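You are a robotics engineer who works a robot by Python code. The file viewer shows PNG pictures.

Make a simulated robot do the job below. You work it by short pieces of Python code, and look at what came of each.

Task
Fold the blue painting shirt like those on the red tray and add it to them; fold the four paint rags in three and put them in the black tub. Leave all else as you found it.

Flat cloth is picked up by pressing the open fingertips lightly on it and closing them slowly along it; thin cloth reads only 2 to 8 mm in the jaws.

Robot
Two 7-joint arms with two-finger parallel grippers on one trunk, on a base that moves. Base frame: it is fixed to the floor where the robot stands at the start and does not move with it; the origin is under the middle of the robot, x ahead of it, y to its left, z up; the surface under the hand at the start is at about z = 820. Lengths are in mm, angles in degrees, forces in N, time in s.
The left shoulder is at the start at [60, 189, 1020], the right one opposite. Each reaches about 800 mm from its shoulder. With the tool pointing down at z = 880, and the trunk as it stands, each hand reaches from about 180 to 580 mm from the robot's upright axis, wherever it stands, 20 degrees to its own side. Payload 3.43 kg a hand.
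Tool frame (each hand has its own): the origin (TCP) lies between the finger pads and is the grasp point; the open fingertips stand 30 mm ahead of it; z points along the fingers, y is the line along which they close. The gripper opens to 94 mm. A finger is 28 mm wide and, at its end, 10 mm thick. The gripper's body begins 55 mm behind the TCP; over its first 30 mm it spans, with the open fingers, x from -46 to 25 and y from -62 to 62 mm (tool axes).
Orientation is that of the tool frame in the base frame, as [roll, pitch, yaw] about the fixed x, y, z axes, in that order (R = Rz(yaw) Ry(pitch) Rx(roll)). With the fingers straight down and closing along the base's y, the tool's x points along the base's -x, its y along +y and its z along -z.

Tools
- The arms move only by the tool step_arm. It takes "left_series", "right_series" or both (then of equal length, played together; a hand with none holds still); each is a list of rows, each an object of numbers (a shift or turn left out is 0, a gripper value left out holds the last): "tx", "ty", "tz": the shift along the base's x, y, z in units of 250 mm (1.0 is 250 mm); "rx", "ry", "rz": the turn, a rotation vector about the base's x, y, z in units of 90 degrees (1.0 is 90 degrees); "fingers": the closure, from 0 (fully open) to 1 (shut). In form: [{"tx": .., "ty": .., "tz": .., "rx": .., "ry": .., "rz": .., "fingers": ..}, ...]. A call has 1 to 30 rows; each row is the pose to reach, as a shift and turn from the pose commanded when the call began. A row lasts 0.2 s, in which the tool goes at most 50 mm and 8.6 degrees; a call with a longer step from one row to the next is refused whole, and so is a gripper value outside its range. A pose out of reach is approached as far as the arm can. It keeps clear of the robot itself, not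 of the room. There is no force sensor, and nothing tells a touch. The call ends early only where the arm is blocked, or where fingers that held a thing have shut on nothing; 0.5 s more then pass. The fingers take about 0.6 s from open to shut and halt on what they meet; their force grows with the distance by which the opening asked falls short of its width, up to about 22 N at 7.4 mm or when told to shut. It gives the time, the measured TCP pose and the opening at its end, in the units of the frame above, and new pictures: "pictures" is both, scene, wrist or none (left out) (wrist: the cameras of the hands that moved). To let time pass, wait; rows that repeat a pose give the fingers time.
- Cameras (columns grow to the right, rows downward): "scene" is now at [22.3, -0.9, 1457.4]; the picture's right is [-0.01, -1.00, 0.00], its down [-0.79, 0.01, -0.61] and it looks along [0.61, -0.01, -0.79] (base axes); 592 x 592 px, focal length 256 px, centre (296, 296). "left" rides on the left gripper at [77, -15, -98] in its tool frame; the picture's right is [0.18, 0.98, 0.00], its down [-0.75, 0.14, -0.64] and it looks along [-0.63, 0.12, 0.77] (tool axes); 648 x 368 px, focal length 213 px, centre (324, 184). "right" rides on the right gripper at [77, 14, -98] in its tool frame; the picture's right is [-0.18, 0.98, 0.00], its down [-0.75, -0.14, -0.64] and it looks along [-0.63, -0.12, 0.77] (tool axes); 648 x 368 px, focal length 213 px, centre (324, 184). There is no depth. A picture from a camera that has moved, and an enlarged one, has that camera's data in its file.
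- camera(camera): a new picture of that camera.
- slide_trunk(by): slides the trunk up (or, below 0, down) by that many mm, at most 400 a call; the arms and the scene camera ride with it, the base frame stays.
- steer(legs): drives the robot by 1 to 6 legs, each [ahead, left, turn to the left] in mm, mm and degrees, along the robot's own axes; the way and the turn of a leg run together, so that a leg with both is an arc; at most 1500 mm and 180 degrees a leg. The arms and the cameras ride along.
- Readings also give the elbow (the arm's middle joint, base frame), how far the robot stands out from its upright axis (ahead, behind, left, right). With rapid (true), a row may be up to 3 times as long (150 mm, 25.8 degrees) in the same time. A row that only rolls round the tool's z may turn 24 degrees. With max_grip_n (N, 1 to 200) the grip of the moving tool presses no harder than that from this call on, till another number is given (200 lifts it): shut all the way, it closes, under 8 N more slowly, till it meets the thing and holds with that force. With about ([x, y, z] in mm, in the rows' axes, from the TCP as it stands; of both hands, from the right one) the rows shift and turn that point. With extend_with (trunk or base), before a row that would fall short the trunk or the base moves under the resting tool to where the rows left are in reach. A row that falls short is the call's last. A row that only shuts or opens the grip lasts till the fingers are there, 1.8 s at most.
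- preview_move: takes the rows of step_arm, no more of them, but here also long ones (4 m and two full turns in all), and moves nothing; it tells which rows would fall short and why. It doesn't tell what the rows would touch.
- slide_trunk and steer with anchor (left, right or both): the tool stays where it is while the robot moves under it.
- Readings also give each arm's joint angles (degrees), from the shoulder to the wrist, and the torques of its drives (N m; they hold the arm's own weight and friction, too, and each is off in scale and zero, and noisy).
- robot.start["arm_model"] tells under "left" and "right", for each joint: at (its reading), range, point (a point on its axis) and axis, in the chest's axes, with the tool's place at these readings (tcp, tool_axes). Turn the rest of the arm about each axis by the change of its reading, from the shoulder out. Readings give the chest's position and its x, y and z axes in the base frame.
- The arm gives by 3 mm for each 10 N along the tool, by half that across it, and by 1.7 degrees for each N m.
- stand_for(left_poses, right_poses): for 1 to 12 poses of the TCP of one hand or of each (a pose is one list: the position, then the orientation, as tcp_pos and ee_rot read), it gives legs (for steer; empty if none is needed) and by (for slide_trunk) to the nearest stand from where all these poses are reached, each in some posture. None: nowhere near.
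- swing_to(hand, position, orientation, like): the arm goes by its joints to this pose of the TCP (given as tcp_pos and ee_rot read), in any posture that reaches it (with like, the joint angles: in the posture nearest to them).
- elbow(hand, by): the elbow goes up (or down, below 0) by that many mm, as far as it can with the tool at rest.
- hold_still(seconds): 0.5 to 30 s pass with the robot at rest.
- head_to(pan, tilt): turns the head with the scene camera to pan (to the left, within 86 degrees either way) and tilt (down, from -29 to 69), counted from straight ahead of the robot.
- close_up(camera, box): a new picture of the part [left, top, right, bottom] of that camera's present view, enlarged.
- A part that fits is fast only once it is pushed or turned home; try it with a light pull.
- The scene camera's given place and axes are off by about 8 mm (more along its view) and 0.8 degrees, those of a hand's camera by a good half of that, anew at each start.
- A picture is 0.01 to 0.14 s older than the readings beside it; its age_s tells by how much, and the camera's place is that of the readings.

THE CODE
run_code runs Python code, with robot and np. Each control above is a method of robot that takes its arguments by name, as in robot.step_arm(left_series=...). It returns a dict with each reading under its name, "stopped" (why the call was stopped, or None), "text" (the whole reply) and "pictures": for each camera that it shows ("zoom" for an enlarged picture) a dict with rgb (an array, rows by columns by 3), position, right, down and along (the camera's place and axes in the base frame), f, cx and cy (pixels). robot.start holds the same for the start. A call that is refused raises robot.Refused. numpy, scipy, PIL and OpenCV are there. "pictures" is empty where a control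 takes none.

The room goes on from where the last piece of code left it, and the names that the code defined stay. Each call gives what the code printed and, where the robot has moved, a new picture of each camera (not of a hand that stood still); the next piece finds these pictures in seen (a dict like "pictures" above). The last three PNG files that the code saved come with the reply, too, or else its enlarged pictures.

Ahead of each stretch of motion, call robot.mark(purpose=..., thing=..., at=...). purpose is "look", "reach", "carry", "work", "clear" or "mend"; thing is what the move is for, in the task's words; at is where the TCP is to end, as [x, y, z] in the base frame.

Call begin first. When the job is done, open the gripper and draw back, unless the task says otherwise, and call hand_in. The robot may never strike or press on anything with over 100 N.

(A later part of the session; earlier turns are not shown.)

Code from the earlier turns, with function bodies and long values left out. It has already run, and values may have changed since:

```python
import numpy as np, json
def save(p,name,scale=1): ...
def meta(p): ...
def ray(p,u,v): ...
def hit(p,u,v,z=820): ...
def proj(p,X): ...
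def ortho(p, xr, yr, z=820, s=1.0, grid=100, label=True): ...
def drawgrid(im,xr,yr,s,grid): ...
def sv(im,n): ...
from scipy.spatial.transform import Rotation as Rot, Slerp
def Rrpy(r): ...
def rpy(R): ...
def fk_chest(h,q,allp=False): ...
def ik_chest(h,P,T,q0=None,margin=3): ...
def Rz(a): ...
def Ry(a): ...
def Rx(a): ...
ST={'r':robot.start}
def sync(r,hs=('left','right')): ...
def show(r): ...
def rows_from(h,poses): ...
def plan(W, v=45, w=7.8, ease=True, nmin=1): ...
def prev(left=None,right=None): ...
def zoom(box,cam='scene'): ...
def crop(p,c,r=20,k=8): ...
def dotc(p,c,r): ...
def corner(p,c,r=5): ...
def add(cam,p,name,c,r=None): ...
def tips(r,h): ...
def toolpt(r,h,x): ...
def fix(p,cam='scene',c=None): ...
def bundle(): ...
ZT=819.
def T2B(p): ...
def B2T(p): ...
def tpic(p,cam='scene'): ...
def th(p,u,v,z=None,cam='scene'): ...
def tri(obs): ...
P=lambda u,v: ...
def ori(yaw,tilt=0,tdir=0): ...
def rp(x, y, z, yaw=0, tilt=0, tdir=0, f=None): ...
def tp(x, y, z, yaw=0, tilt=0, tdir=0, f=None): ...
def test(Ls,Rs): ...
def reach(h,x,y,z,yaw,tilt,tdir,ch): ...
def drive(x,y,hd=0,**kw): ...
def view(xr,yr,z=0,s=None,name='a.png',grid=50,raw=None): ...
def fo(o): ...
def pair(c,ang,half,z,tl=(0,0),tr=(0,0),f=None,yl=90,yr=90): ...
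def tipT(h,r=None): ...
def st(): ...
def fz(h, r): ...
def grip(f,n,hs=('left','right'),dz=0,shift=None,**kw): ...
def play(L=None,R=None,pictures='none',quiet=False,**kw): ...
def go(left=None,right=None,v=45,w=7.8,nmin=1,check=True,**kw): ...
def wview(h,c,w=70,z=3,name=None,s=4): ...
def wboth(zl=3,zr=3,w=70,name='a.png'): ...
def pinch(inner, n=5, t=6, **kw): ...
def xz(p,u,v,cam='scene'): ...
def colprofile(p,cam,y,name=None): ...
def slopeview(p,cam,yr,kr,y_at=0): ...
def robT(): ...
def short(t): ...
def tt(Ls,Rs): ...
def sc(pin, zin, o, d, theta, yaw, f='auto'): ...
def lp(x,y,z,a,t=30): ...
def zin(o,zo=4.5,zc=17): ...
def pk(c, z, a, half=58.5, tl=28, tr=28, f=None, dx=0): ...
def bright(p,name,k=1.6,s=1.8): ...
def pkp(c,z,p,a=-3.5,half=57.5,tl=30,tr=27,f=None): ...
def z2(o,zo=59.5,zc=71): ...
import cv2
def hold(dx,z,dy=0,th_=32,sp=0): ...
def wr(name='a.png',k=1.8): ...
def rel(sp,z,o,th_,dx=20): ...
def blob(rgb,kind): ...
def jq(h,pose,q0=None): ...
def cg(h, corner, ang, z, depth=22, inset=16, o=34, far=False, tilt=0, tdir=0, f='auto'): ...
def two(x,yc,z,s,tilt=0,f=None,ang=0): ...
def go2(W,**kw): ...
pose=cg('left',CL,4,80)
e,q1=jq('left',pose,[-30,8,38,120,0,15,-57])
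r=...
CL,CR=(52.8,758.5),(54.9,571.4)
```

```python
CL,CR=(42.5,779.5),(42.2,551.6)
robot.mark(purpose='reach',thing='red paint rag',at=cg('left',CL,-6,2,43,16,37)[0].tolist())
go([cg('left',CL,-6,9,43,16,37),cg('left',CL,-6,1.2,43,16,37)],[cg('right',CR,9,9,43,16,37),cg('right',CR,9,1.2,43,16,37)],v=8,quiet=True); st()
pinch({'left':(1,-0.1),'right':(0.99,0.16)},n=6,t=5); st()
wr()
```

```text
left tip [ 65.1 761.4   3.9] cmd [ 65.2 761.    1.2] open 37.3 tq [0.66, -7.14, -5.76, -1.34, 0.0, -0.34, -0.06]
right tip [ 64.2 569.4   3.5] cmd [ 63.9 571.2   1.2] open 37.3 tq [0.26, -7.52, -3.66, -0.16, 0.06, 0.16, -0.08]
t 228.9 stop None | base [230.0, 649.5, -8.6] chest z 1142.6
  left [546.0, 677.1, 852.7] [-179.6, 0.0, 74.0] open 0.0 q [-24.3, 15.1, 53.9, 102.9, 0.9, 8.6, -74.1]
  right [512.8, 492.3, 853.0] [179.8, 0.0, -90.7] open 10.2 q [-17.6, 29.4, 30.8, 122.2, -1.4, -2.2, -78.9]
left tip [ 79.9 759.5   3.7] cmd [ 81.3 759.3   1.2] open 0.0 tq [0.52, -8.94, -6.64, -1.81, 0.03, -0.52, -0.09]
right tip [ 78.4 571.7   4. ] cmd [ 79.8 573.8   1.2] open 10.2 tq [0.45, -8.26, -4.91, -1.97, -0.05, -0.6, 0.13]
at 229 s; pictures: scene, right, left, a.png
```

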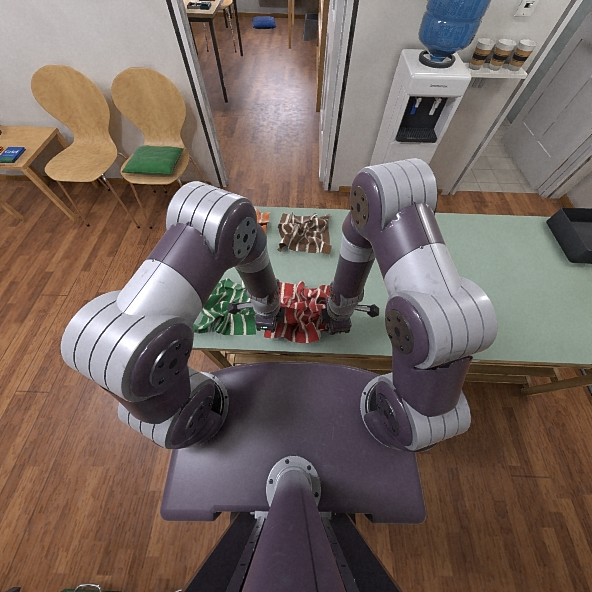

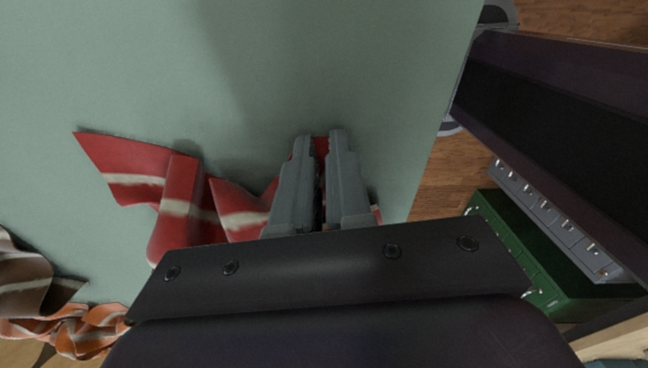

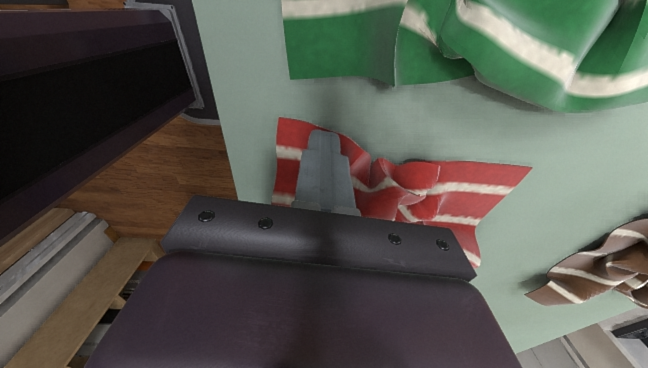

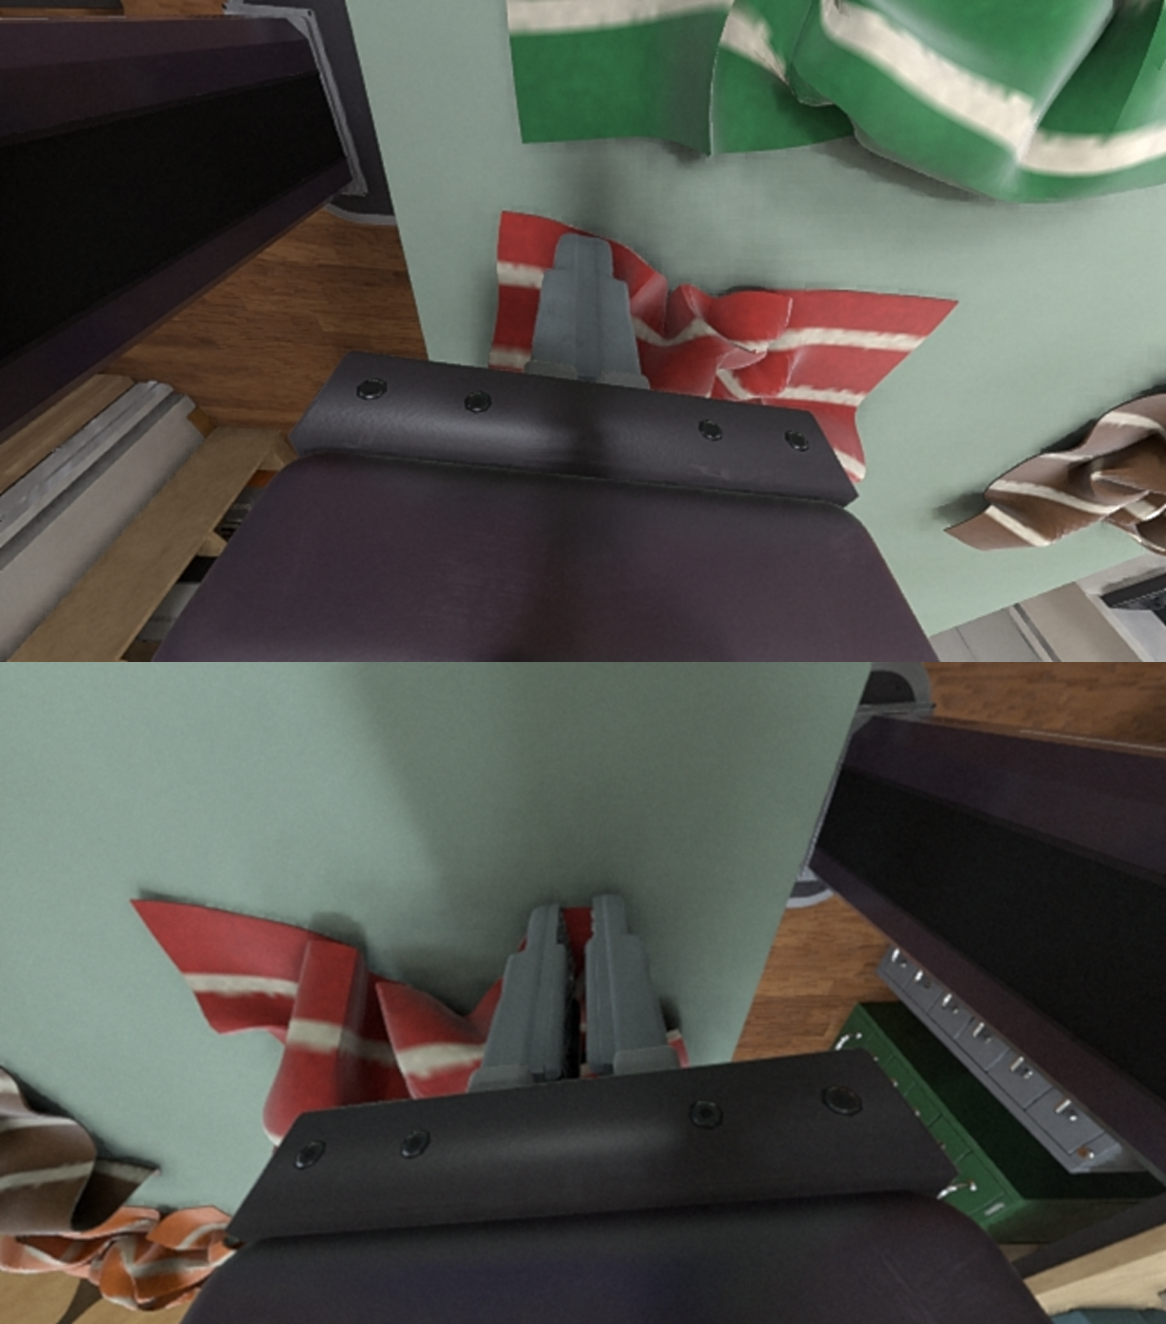

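```python
def zz(name='a.png',box=(250,90,400,210),k=1.3,gain=1.4):
    A=[]
    for h in ('left','right'):
        p=zoom(box,h); a=cv2.resize(p['rgb'],None,fx=k,fy=k,interpolation=cv2.INTER_CUBIC); A.append(np.clip(a*gain,0,255).astype(np.uint8))
    sv(np.hstack(A),name)
zz()
Z=view((20,270),(520,810),3,name=None,raw='b.png')
```

```text
at 229 s; pictures: a.png, b.png
```

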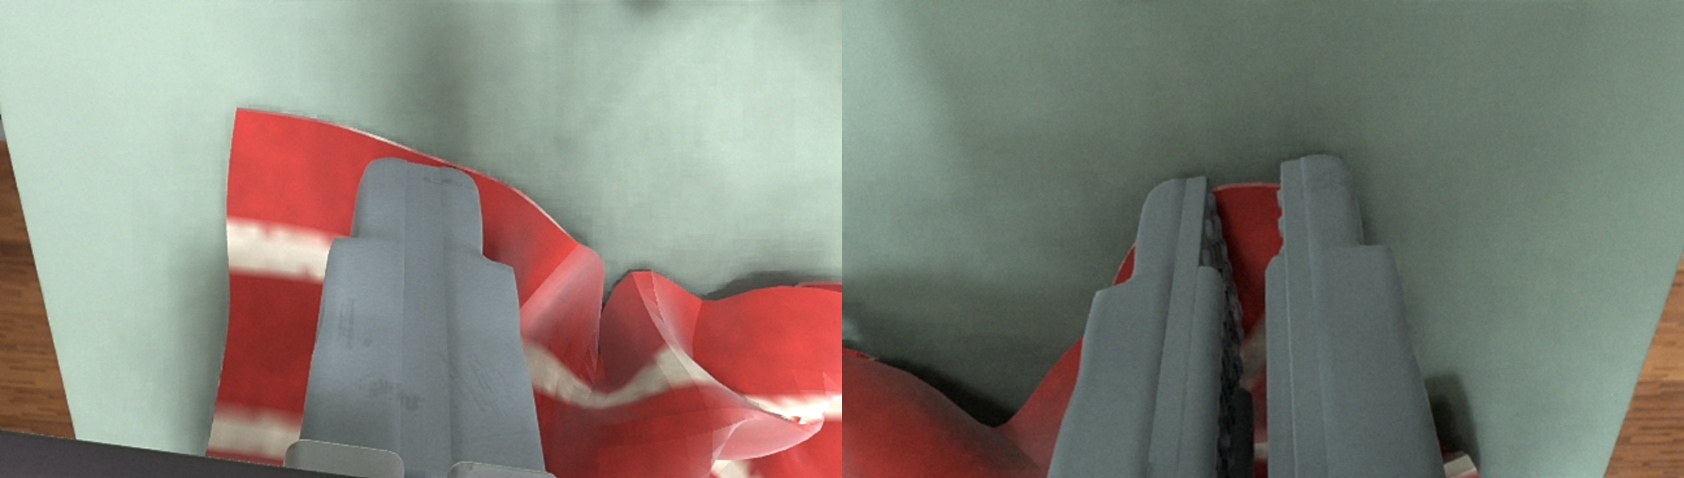

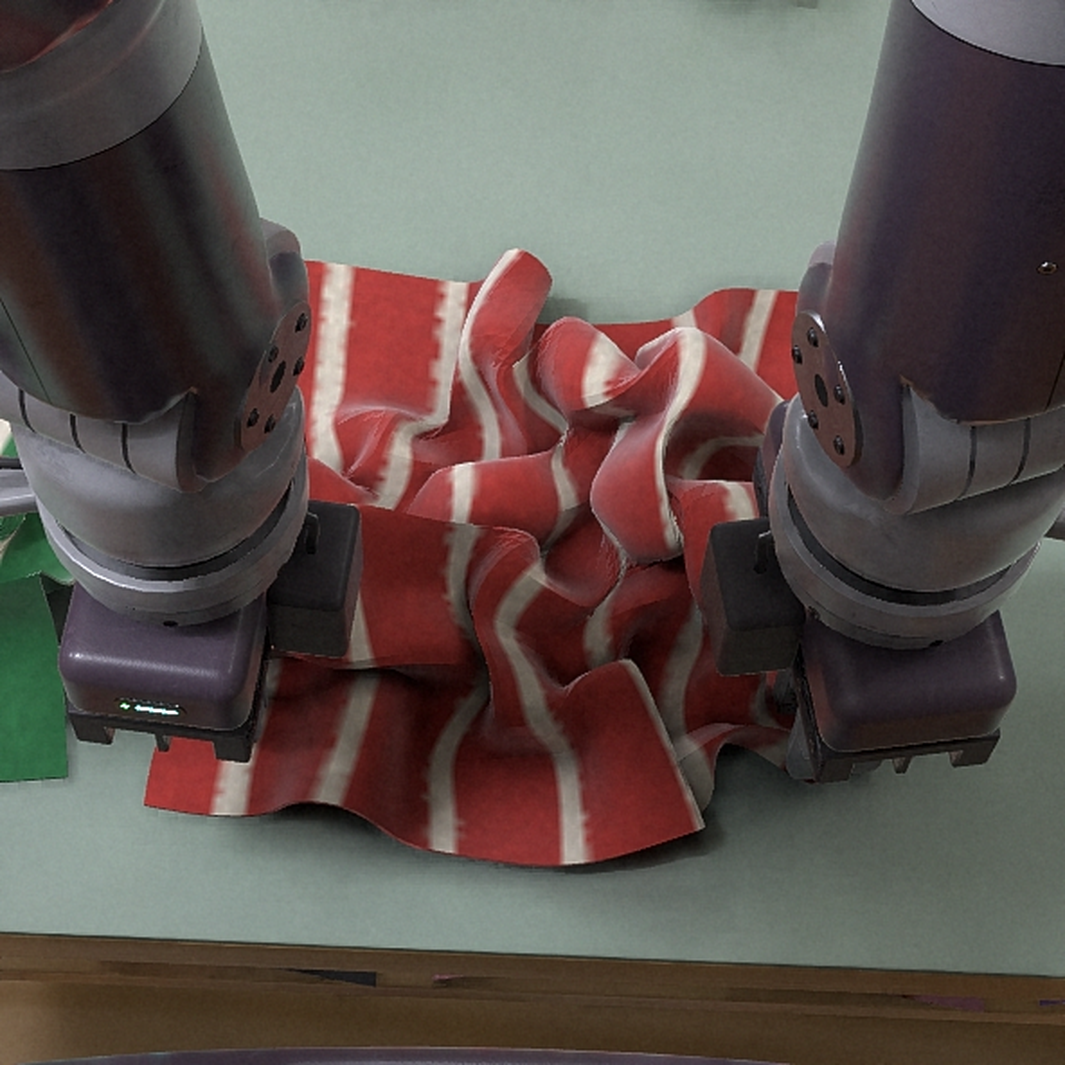

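```python
robot.mark(purpose='mend',thing='red paint rag',at=tp(68,760,3)[0].tolist())
go([tp(79,762,1.6,-94),tp(77,764,10,-94,f=fo(10)),tp(70,763,14,-94,f=fo(44))],[tp(52,556,1.6,95,f=fo(11)),tp(52,556,10,95,f=fo(18)),tp(64,560,14,95,f=fo(44))],v=10); st()
wboth(3,3,w=60)
```

```text
t 231.3 stop None | base [230.0, 649.5, -8.6] chest z 1142.7
  left [537.1, 682.7, 863.0] [-179.7, 0.1, 76.2] open 44.2 q [-24.4, 11.8, 54.0, 106.5, 1.2, 7.9, -72.0]
  right [496.3, 480.8, 863.2] [179.8, 0.0, -94.6] open 44.6 q [-15.5, 25.6, 32.2, 126.3, -0.5, -4.0, -77.9]
left tip [ 70.2 763.5  14. ] cmd [ 70. 763.  14.] open 44.2 tq [0.16, -9.61, -6.78, -1.19, 0.06, -0.1, -0.1]
right tip [ 64.1 557.6  14.2] cmd [ 64. 560.  14.] open 44.6 tq [-0.06, -9.9, -5.04, -0.15, 0.14, -0.06, -0.1]
at 231 s; pictures: scene, right, left, a.png
```

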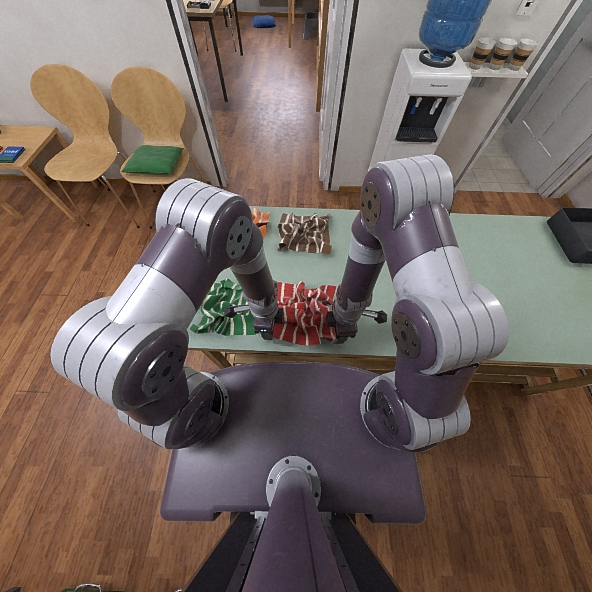

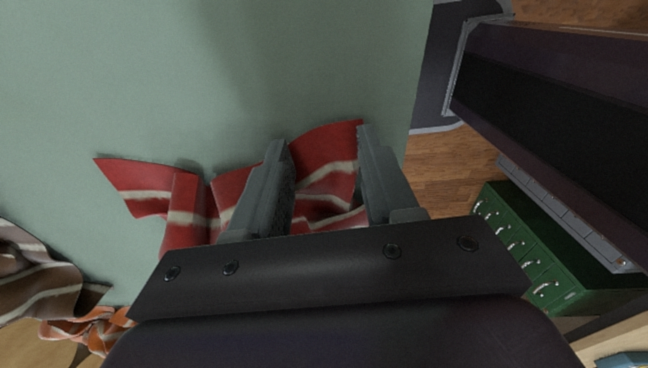

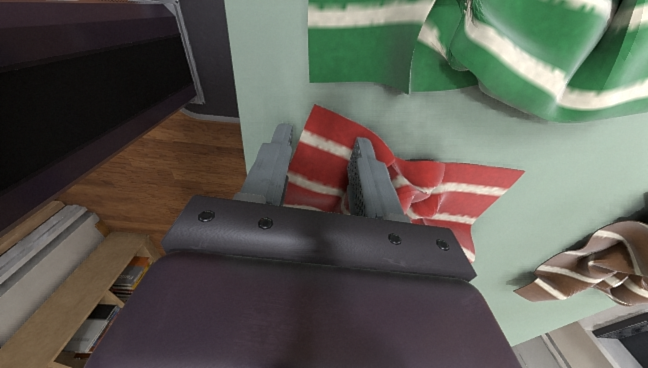

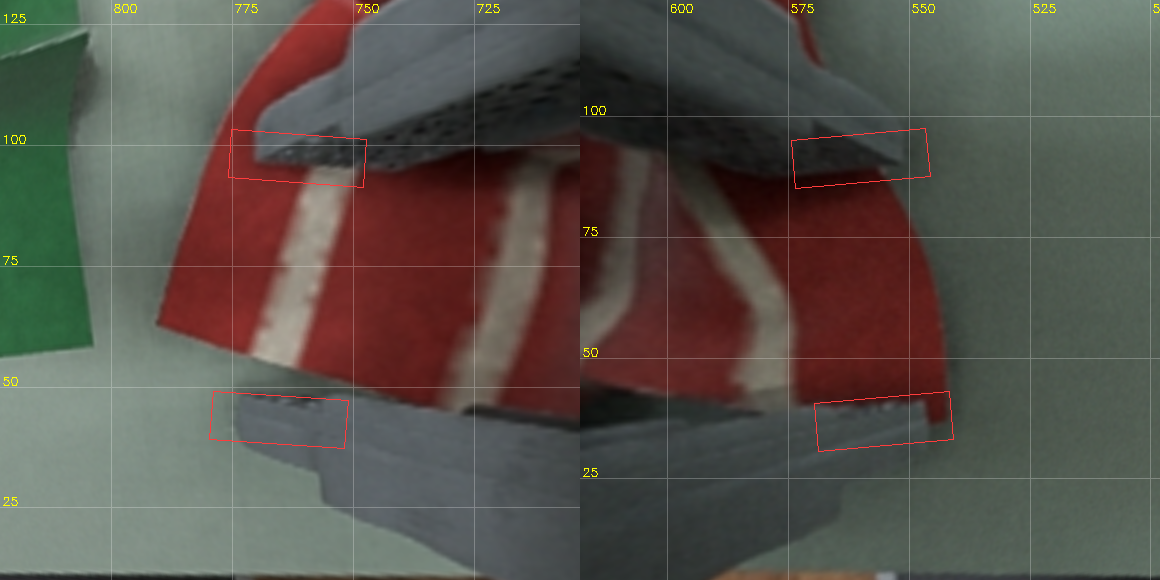

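```python
CL,CR=(63,790),(37.5,544.4)
robot.mark(purpose='reach',thing='red paint rag',at=cg('left',CL,-17,2,48,16,40)[0].tolist())
go([cg('left',CL,-17,10,48,16,40),cg('left',CL,-17,1.2,48,16,40)],[cg('right',CR,10,10,49,17,40),cg('right',CR,10,1.2,49,17,40)],v=9,w=5); st()
grip(fo(18),4); st()
zz()
```

```text
t 232.7 stop None | base [230.0, 649.5, -8.6] chest z 1142.9
  left [552.4, 683.3, 852.4] [-179.9, 0.1, 63.3] open 40.3 q [-22.6, 15.1, 53.8, 102.8, 0.6, 8.3, -86.2]
  right [497.2, 488.0, 852.5] [180.0, 0.0, -89.7] open 39.3 q [-17.2, 27.6, 33.4, 124.4, 0.4, -5.4, -82.0]
left tip [ 85.3 766.6   3.4] cmd [ 85.1 766.5   1.2] open 40.3 tq [0.31, -7.48, -5.43, -1.43, 0.11, -0.21, -0.12]
right tip [ 63.9 564.9   3.5] cmd [ 63.1 566.2   1.2] open 39.3 tq [0.17, -7.78, -3.68, 0.57, 0.01, 0.35, 0.02]
t 234.4 stop None | base [230.0, 649.5, -8.6] chest z 1142.7
  left [553.2, 682.7, 853.0] [-180.0, 0.2, 63.0] open 17.2 q [-22.5, 15.1, 53.8, 102.7, 1.5, 8.3, -87.5]
  right [496.5, 488.0, 852.4] [-179.9, 0.0, -89.5] open 17.5 q [-17.3, 27.5, 33.5, 124.5, 0.0, -5.6, -81.8]
left tip [ 86.2 766.1   4. ] cmd [ 85.1 766.5   1.2] open 17.2 tq [1.02, -7.66, -4.49, 0.06, 0.02, 0.33, -0.08]
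right tip [ 63.3 564.7   3.4] cmd [ 63.1 566.2   1.2] open 17.5 tq [0.04, -7.73, -3.77, -0.18, 0.05, 0.08, -0.05]
at 235 s; pictures: scene, right, left, a.png
```

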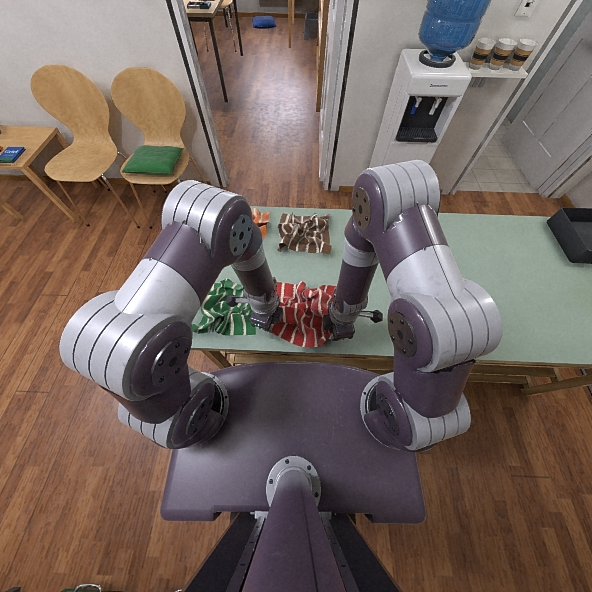

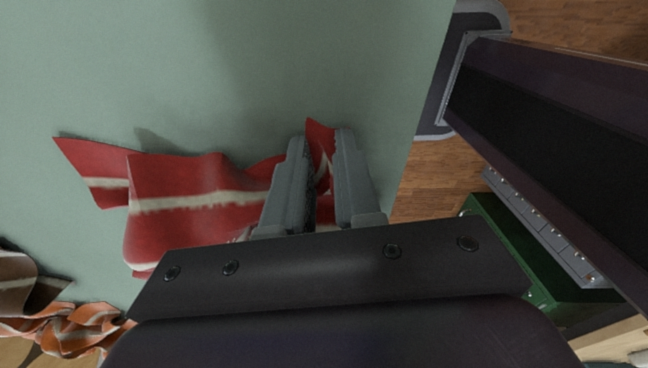

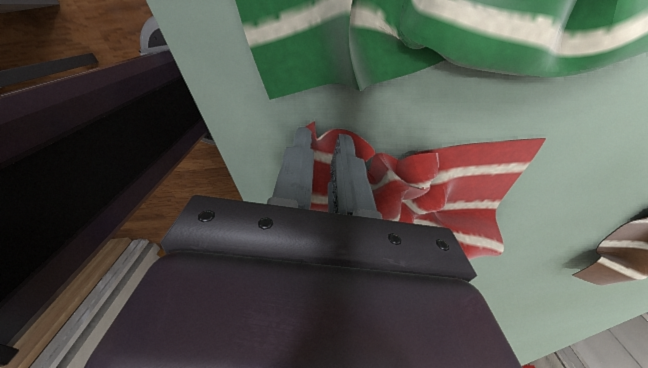

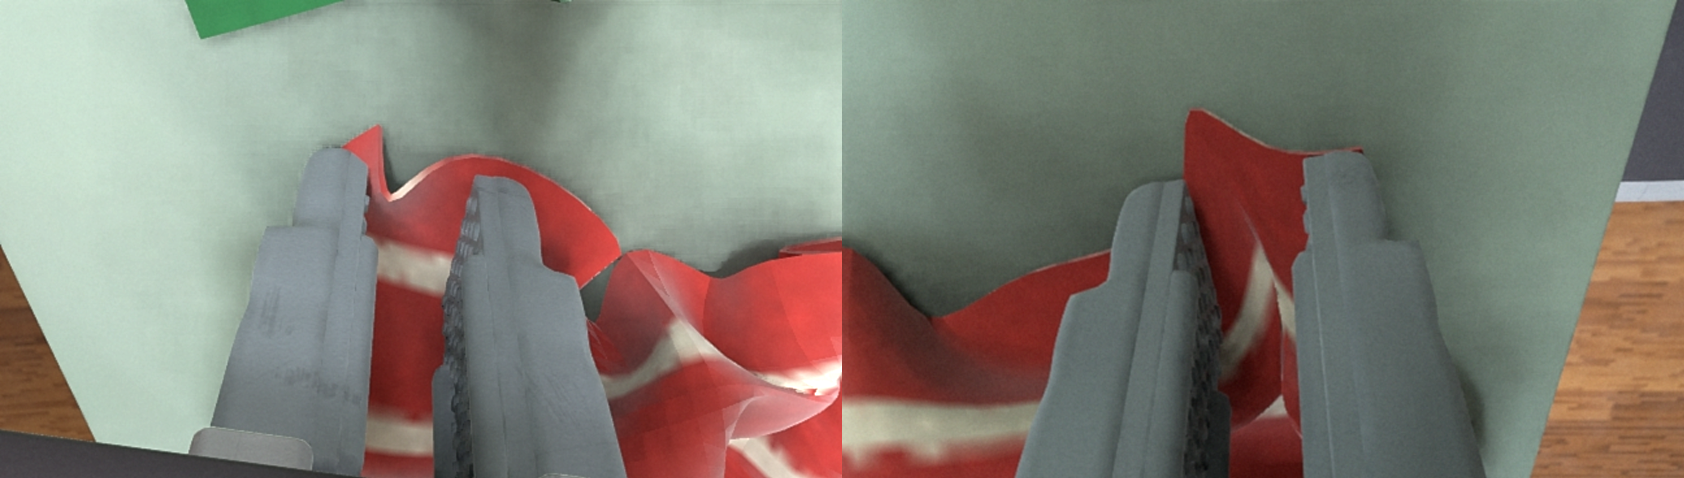

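```python
grip(1.0,3); st()
zz('a.png')
if min(ST['r']['left_opening'],ST['r']['right_opening'])>1:
    robot.mark(purpose='carry',thing='red paint rag',at=T2B([110,665,ZT+130]).tolist())
    go2([two(80,665,40,204,0,ang=-2),two(105,663,130,210,8)],v=35); st()
    wr('b.png')
```

```text
t 240.9 stop None | base [230.0, 649.5, -8.6] chest z 1142.8
  left [553.1, 682.8, 853.0] [179.9, 0.1, 63.0] open 11.9 q [-22.5, 15.3, 53.5, 103.1, 0.5, 8.0, -86.4]
  right [496.2, 487.5, 852.4] [-179.8, 0.1, -89.4] open 6.3 q [-17.1, 27.5, 33.5, 124.6, -0.6, -5.8, -81.4]
left tip [ 86.2 766.2   4. ] cmd [ 85.1 766.5   1.2] open 11.9 tq [0.67, -8.04, -5.39, -0.47, -0.14, 0.05, 0.0]
right tip [ 63.1 564.3   3.4] cmd [ 63.1 566.2   1.2] open 6.3 tq [0.22, -7.21, -3.73, -0.34, 0.15, 0.04, -0.07]
t 244.9 stop None | base [230.0, 649.5, -8.6] chest z 1145.9
  left [567.7, 681.9, 978.7] [172.2, -0.1, 80.3] open 2.6 q [-23.5, -5.3, 42.9, 115.7, -9.1, 19.6, -59.4]
  right [532.1, 473.6, 979.1] [-172.2, 0.0, -99.9] open 2.3 q [-14.8, 4.8, 24.5, 131.1, -10.2, 12.3, -64.1]
left tip [104.8 767.9 130. ] cmd [105. 768. 130.] open 2.6 tq [0.4, -7.31, -7.42, -3.11, 0.02, -0.21, -0.09]
right tip [104.8 556.5 130.4] cmd [105. 558. 130.] open 2.3 tq [0.37, -6.83, -6.16, -2.58, 0.09, -0.16, -0.07]
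at 245 s; pictures: scene, right, left, a.png, b.png
```

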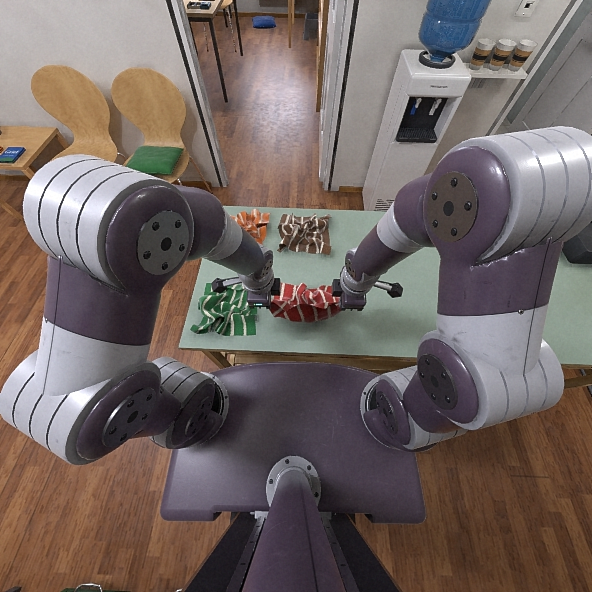

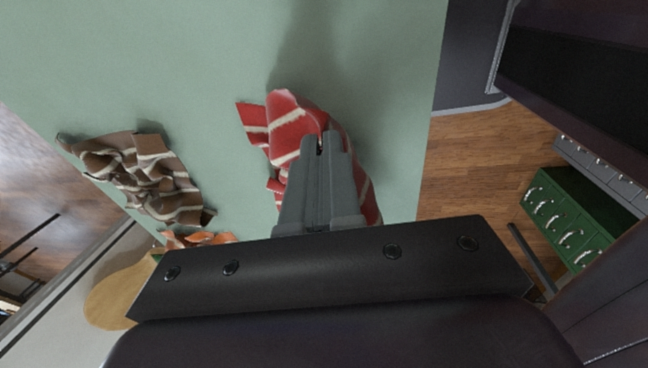

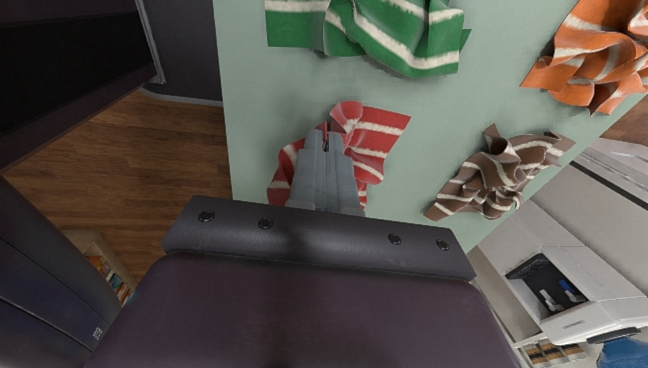

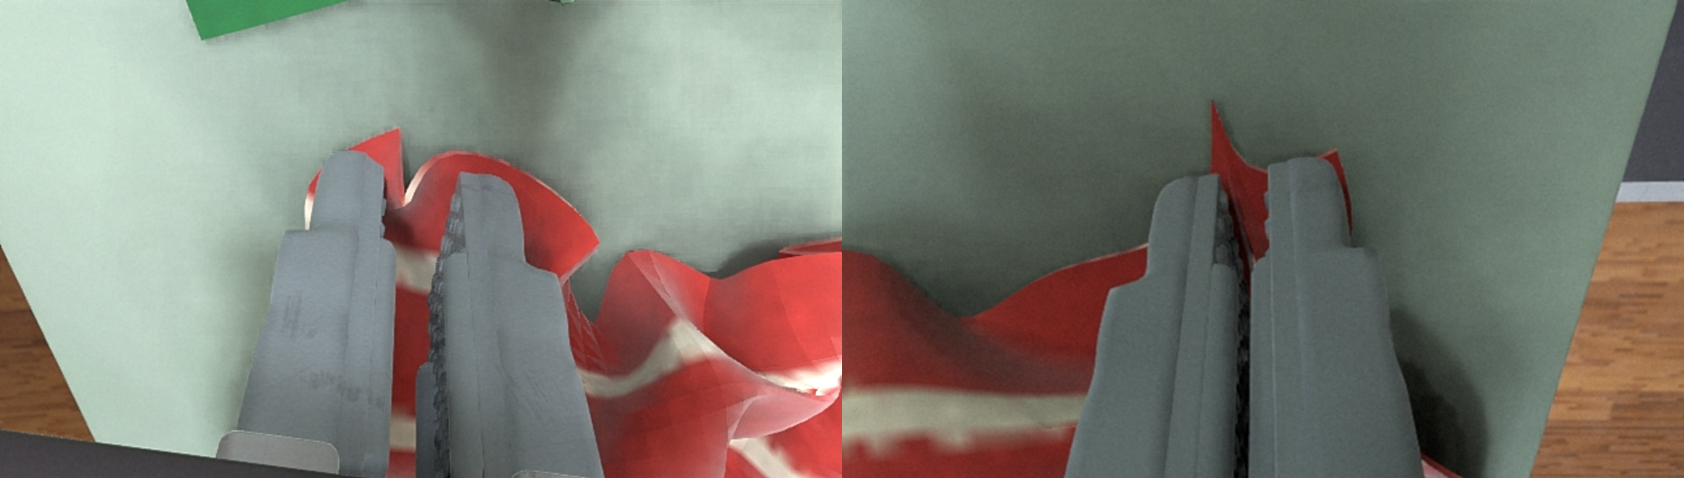

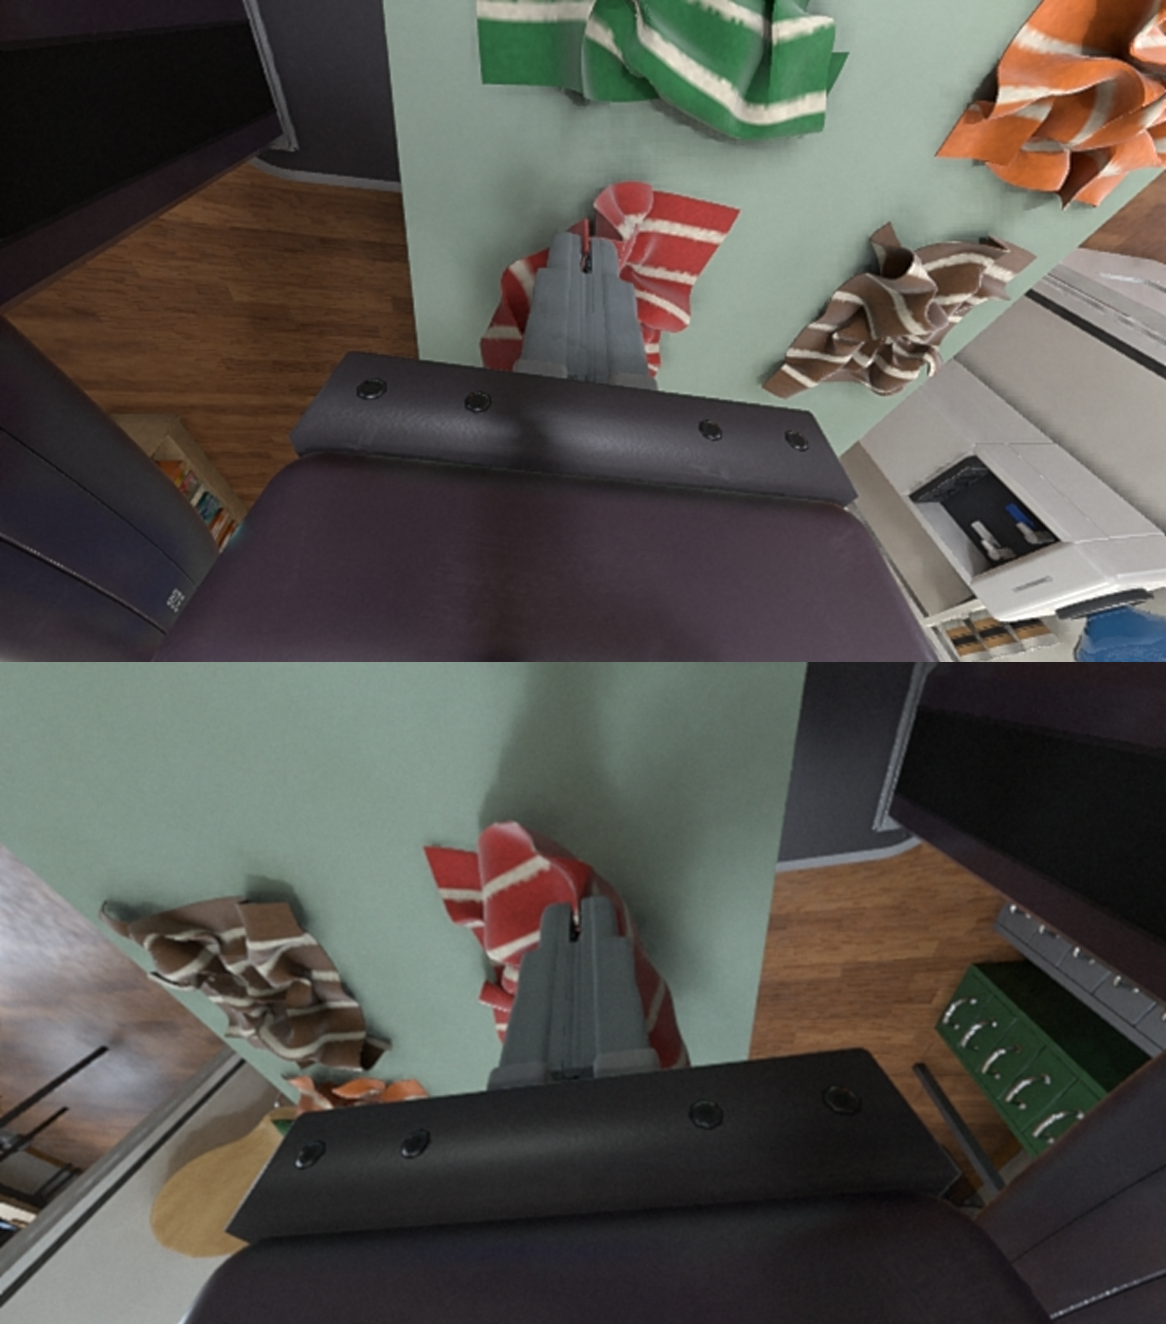

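```python
robot.mark(purpose='carry',thing='red paint rag',at=T2B([260,663,ZT+310]).tolist())
go2([two(170,663,250,218,18),two(260,663,315,226,25)],v=45); st()
p=zoom((196,170,416,390)); save(p,'a.png',1.8)
wr('b.png')
```

```text
t 246.9 stop None | base [230.0, 649.5, -8.6] chest z 1149.8
  left [713.5, 665.4, 1161.6] [155.3, 0.0, 80.2] open 2.3 q [-16.5, 2.3, 16.3, 100.2, -10.3, 37.7, -67.9]
  right [674.2, 441.2, 1160.8] [-155.2, 0.1, -99.6] open 2.3 q [-9.1, 0.7, 14.2, 105.3, -7.3, 35.6, -74.8]
left tip [259.7 776.2 315.3] cmd [260. 776. 315.] open 2.3 tq [0.2, -9.51, -8.0, -5.14, -0.17, -0.62, -0.03]
right tip [258.8 548.6 314.6] cmd [260. 550. 315.] open 2.3 tq [0.65, -8.63, -7.07, -5.06, -0.12, -0.46, -0.02]
at 249 s; pictures: scene, right, left, a.png, b.png
```

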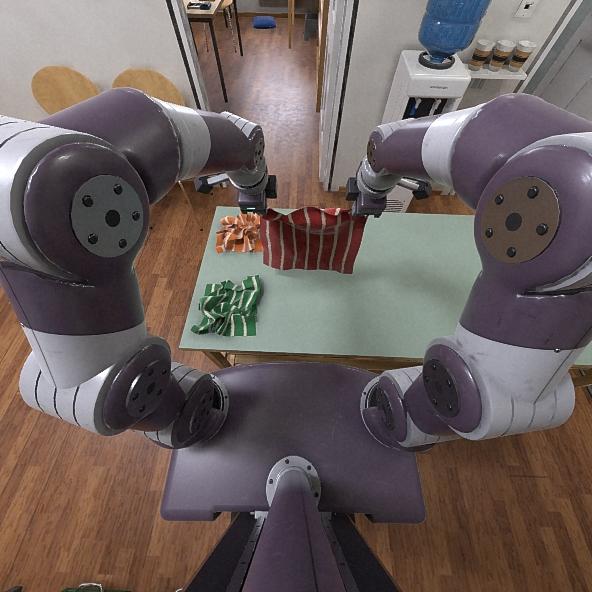

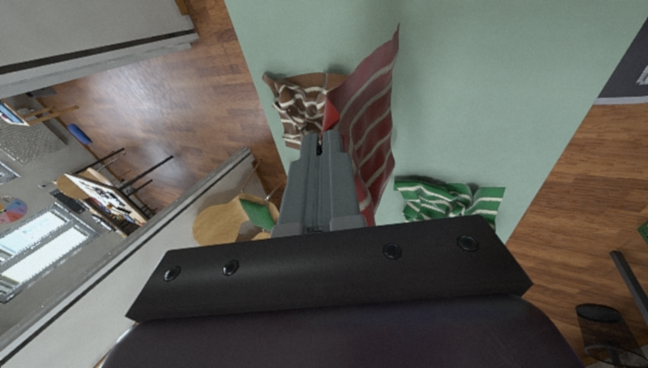

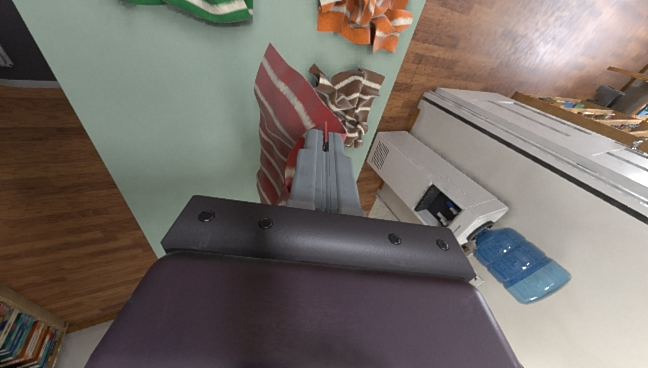

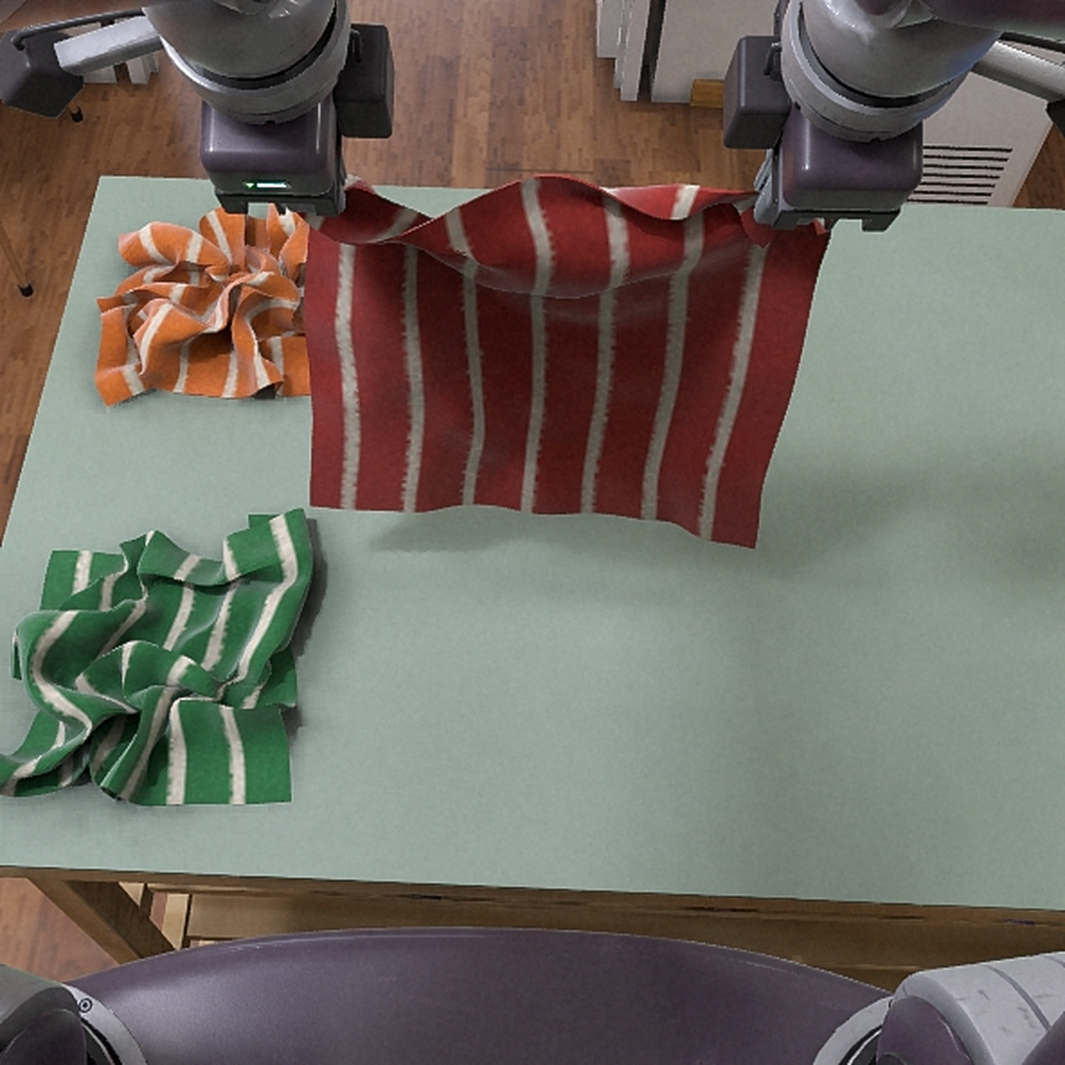

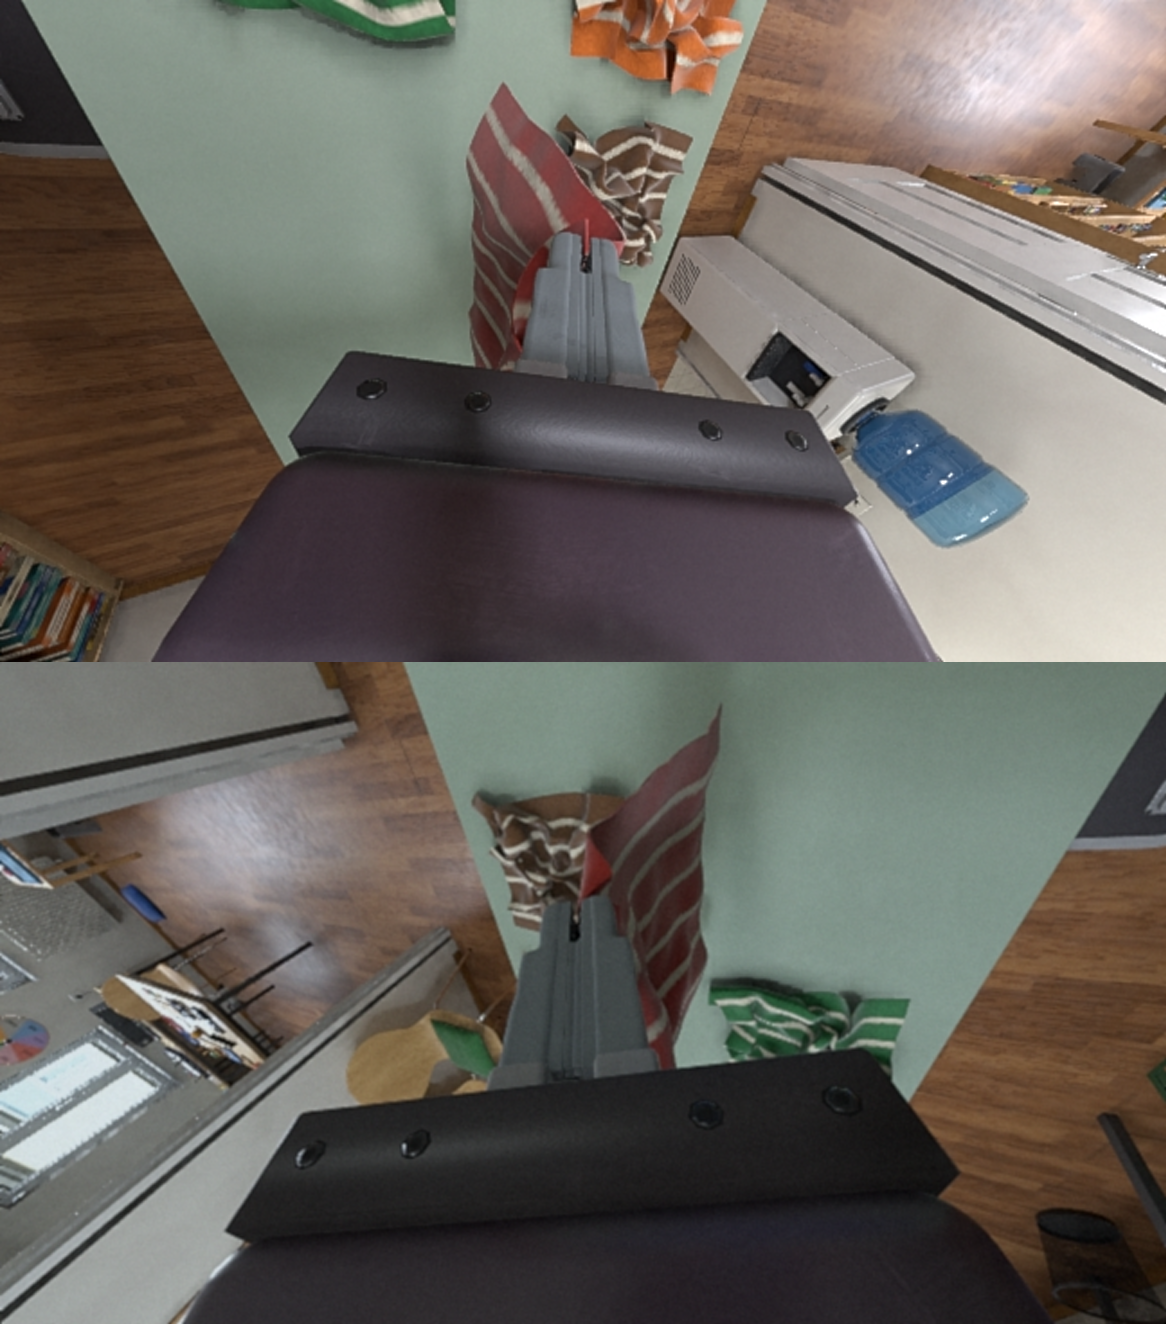

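```python
pl=robot.camera(camera='left')['pictures']['left']; pr=robot.camera(camera='right')['pictures']['right']
qL=tpic(pl,'left'); qR=tpic(pr,'right'); qZ=tpic(p); k=1/1.8
A,e=tri([(qL,np.array((503,83))*k),(qZ,np.array((311,507))*k)]); print((A-[0,0,ZT]).round(1),e)
B,e=tri([(qR,np.array((721,703-662))*k),(qZ,np.array((755,549))*k)]); print((B-[0,0,ZT]).round(1),e)
print(np.linalg.norm(A-B))
```

```text
[300.2 803.8  -2. ] [array([-10.1, -14.3]), array([ 13.8, -13. ])]
[260.7 510.6   4. ] [array([ 4.6, -7.4]), array([-6.2, -4.9])]
295.92184744579475
at 250 s; pictures: none, as the robot has not moved
```

```python
p=zoom((216,180,396,360)); save(p,'a.png',1.8)
pl=robot.camera(camera='left')['pictures']['left']; pr=robot.camera(camera='right')['pictures']['right']
sv(np.vstack([cv2.resize(q['rgb'],None,fx=1.8,fy=1.8,interpolation=cv2.INTER_CUBIC) for q in (pl,pr)]),'b.png')
```

```text
at 250 s; pictures: a.png, b.png
```

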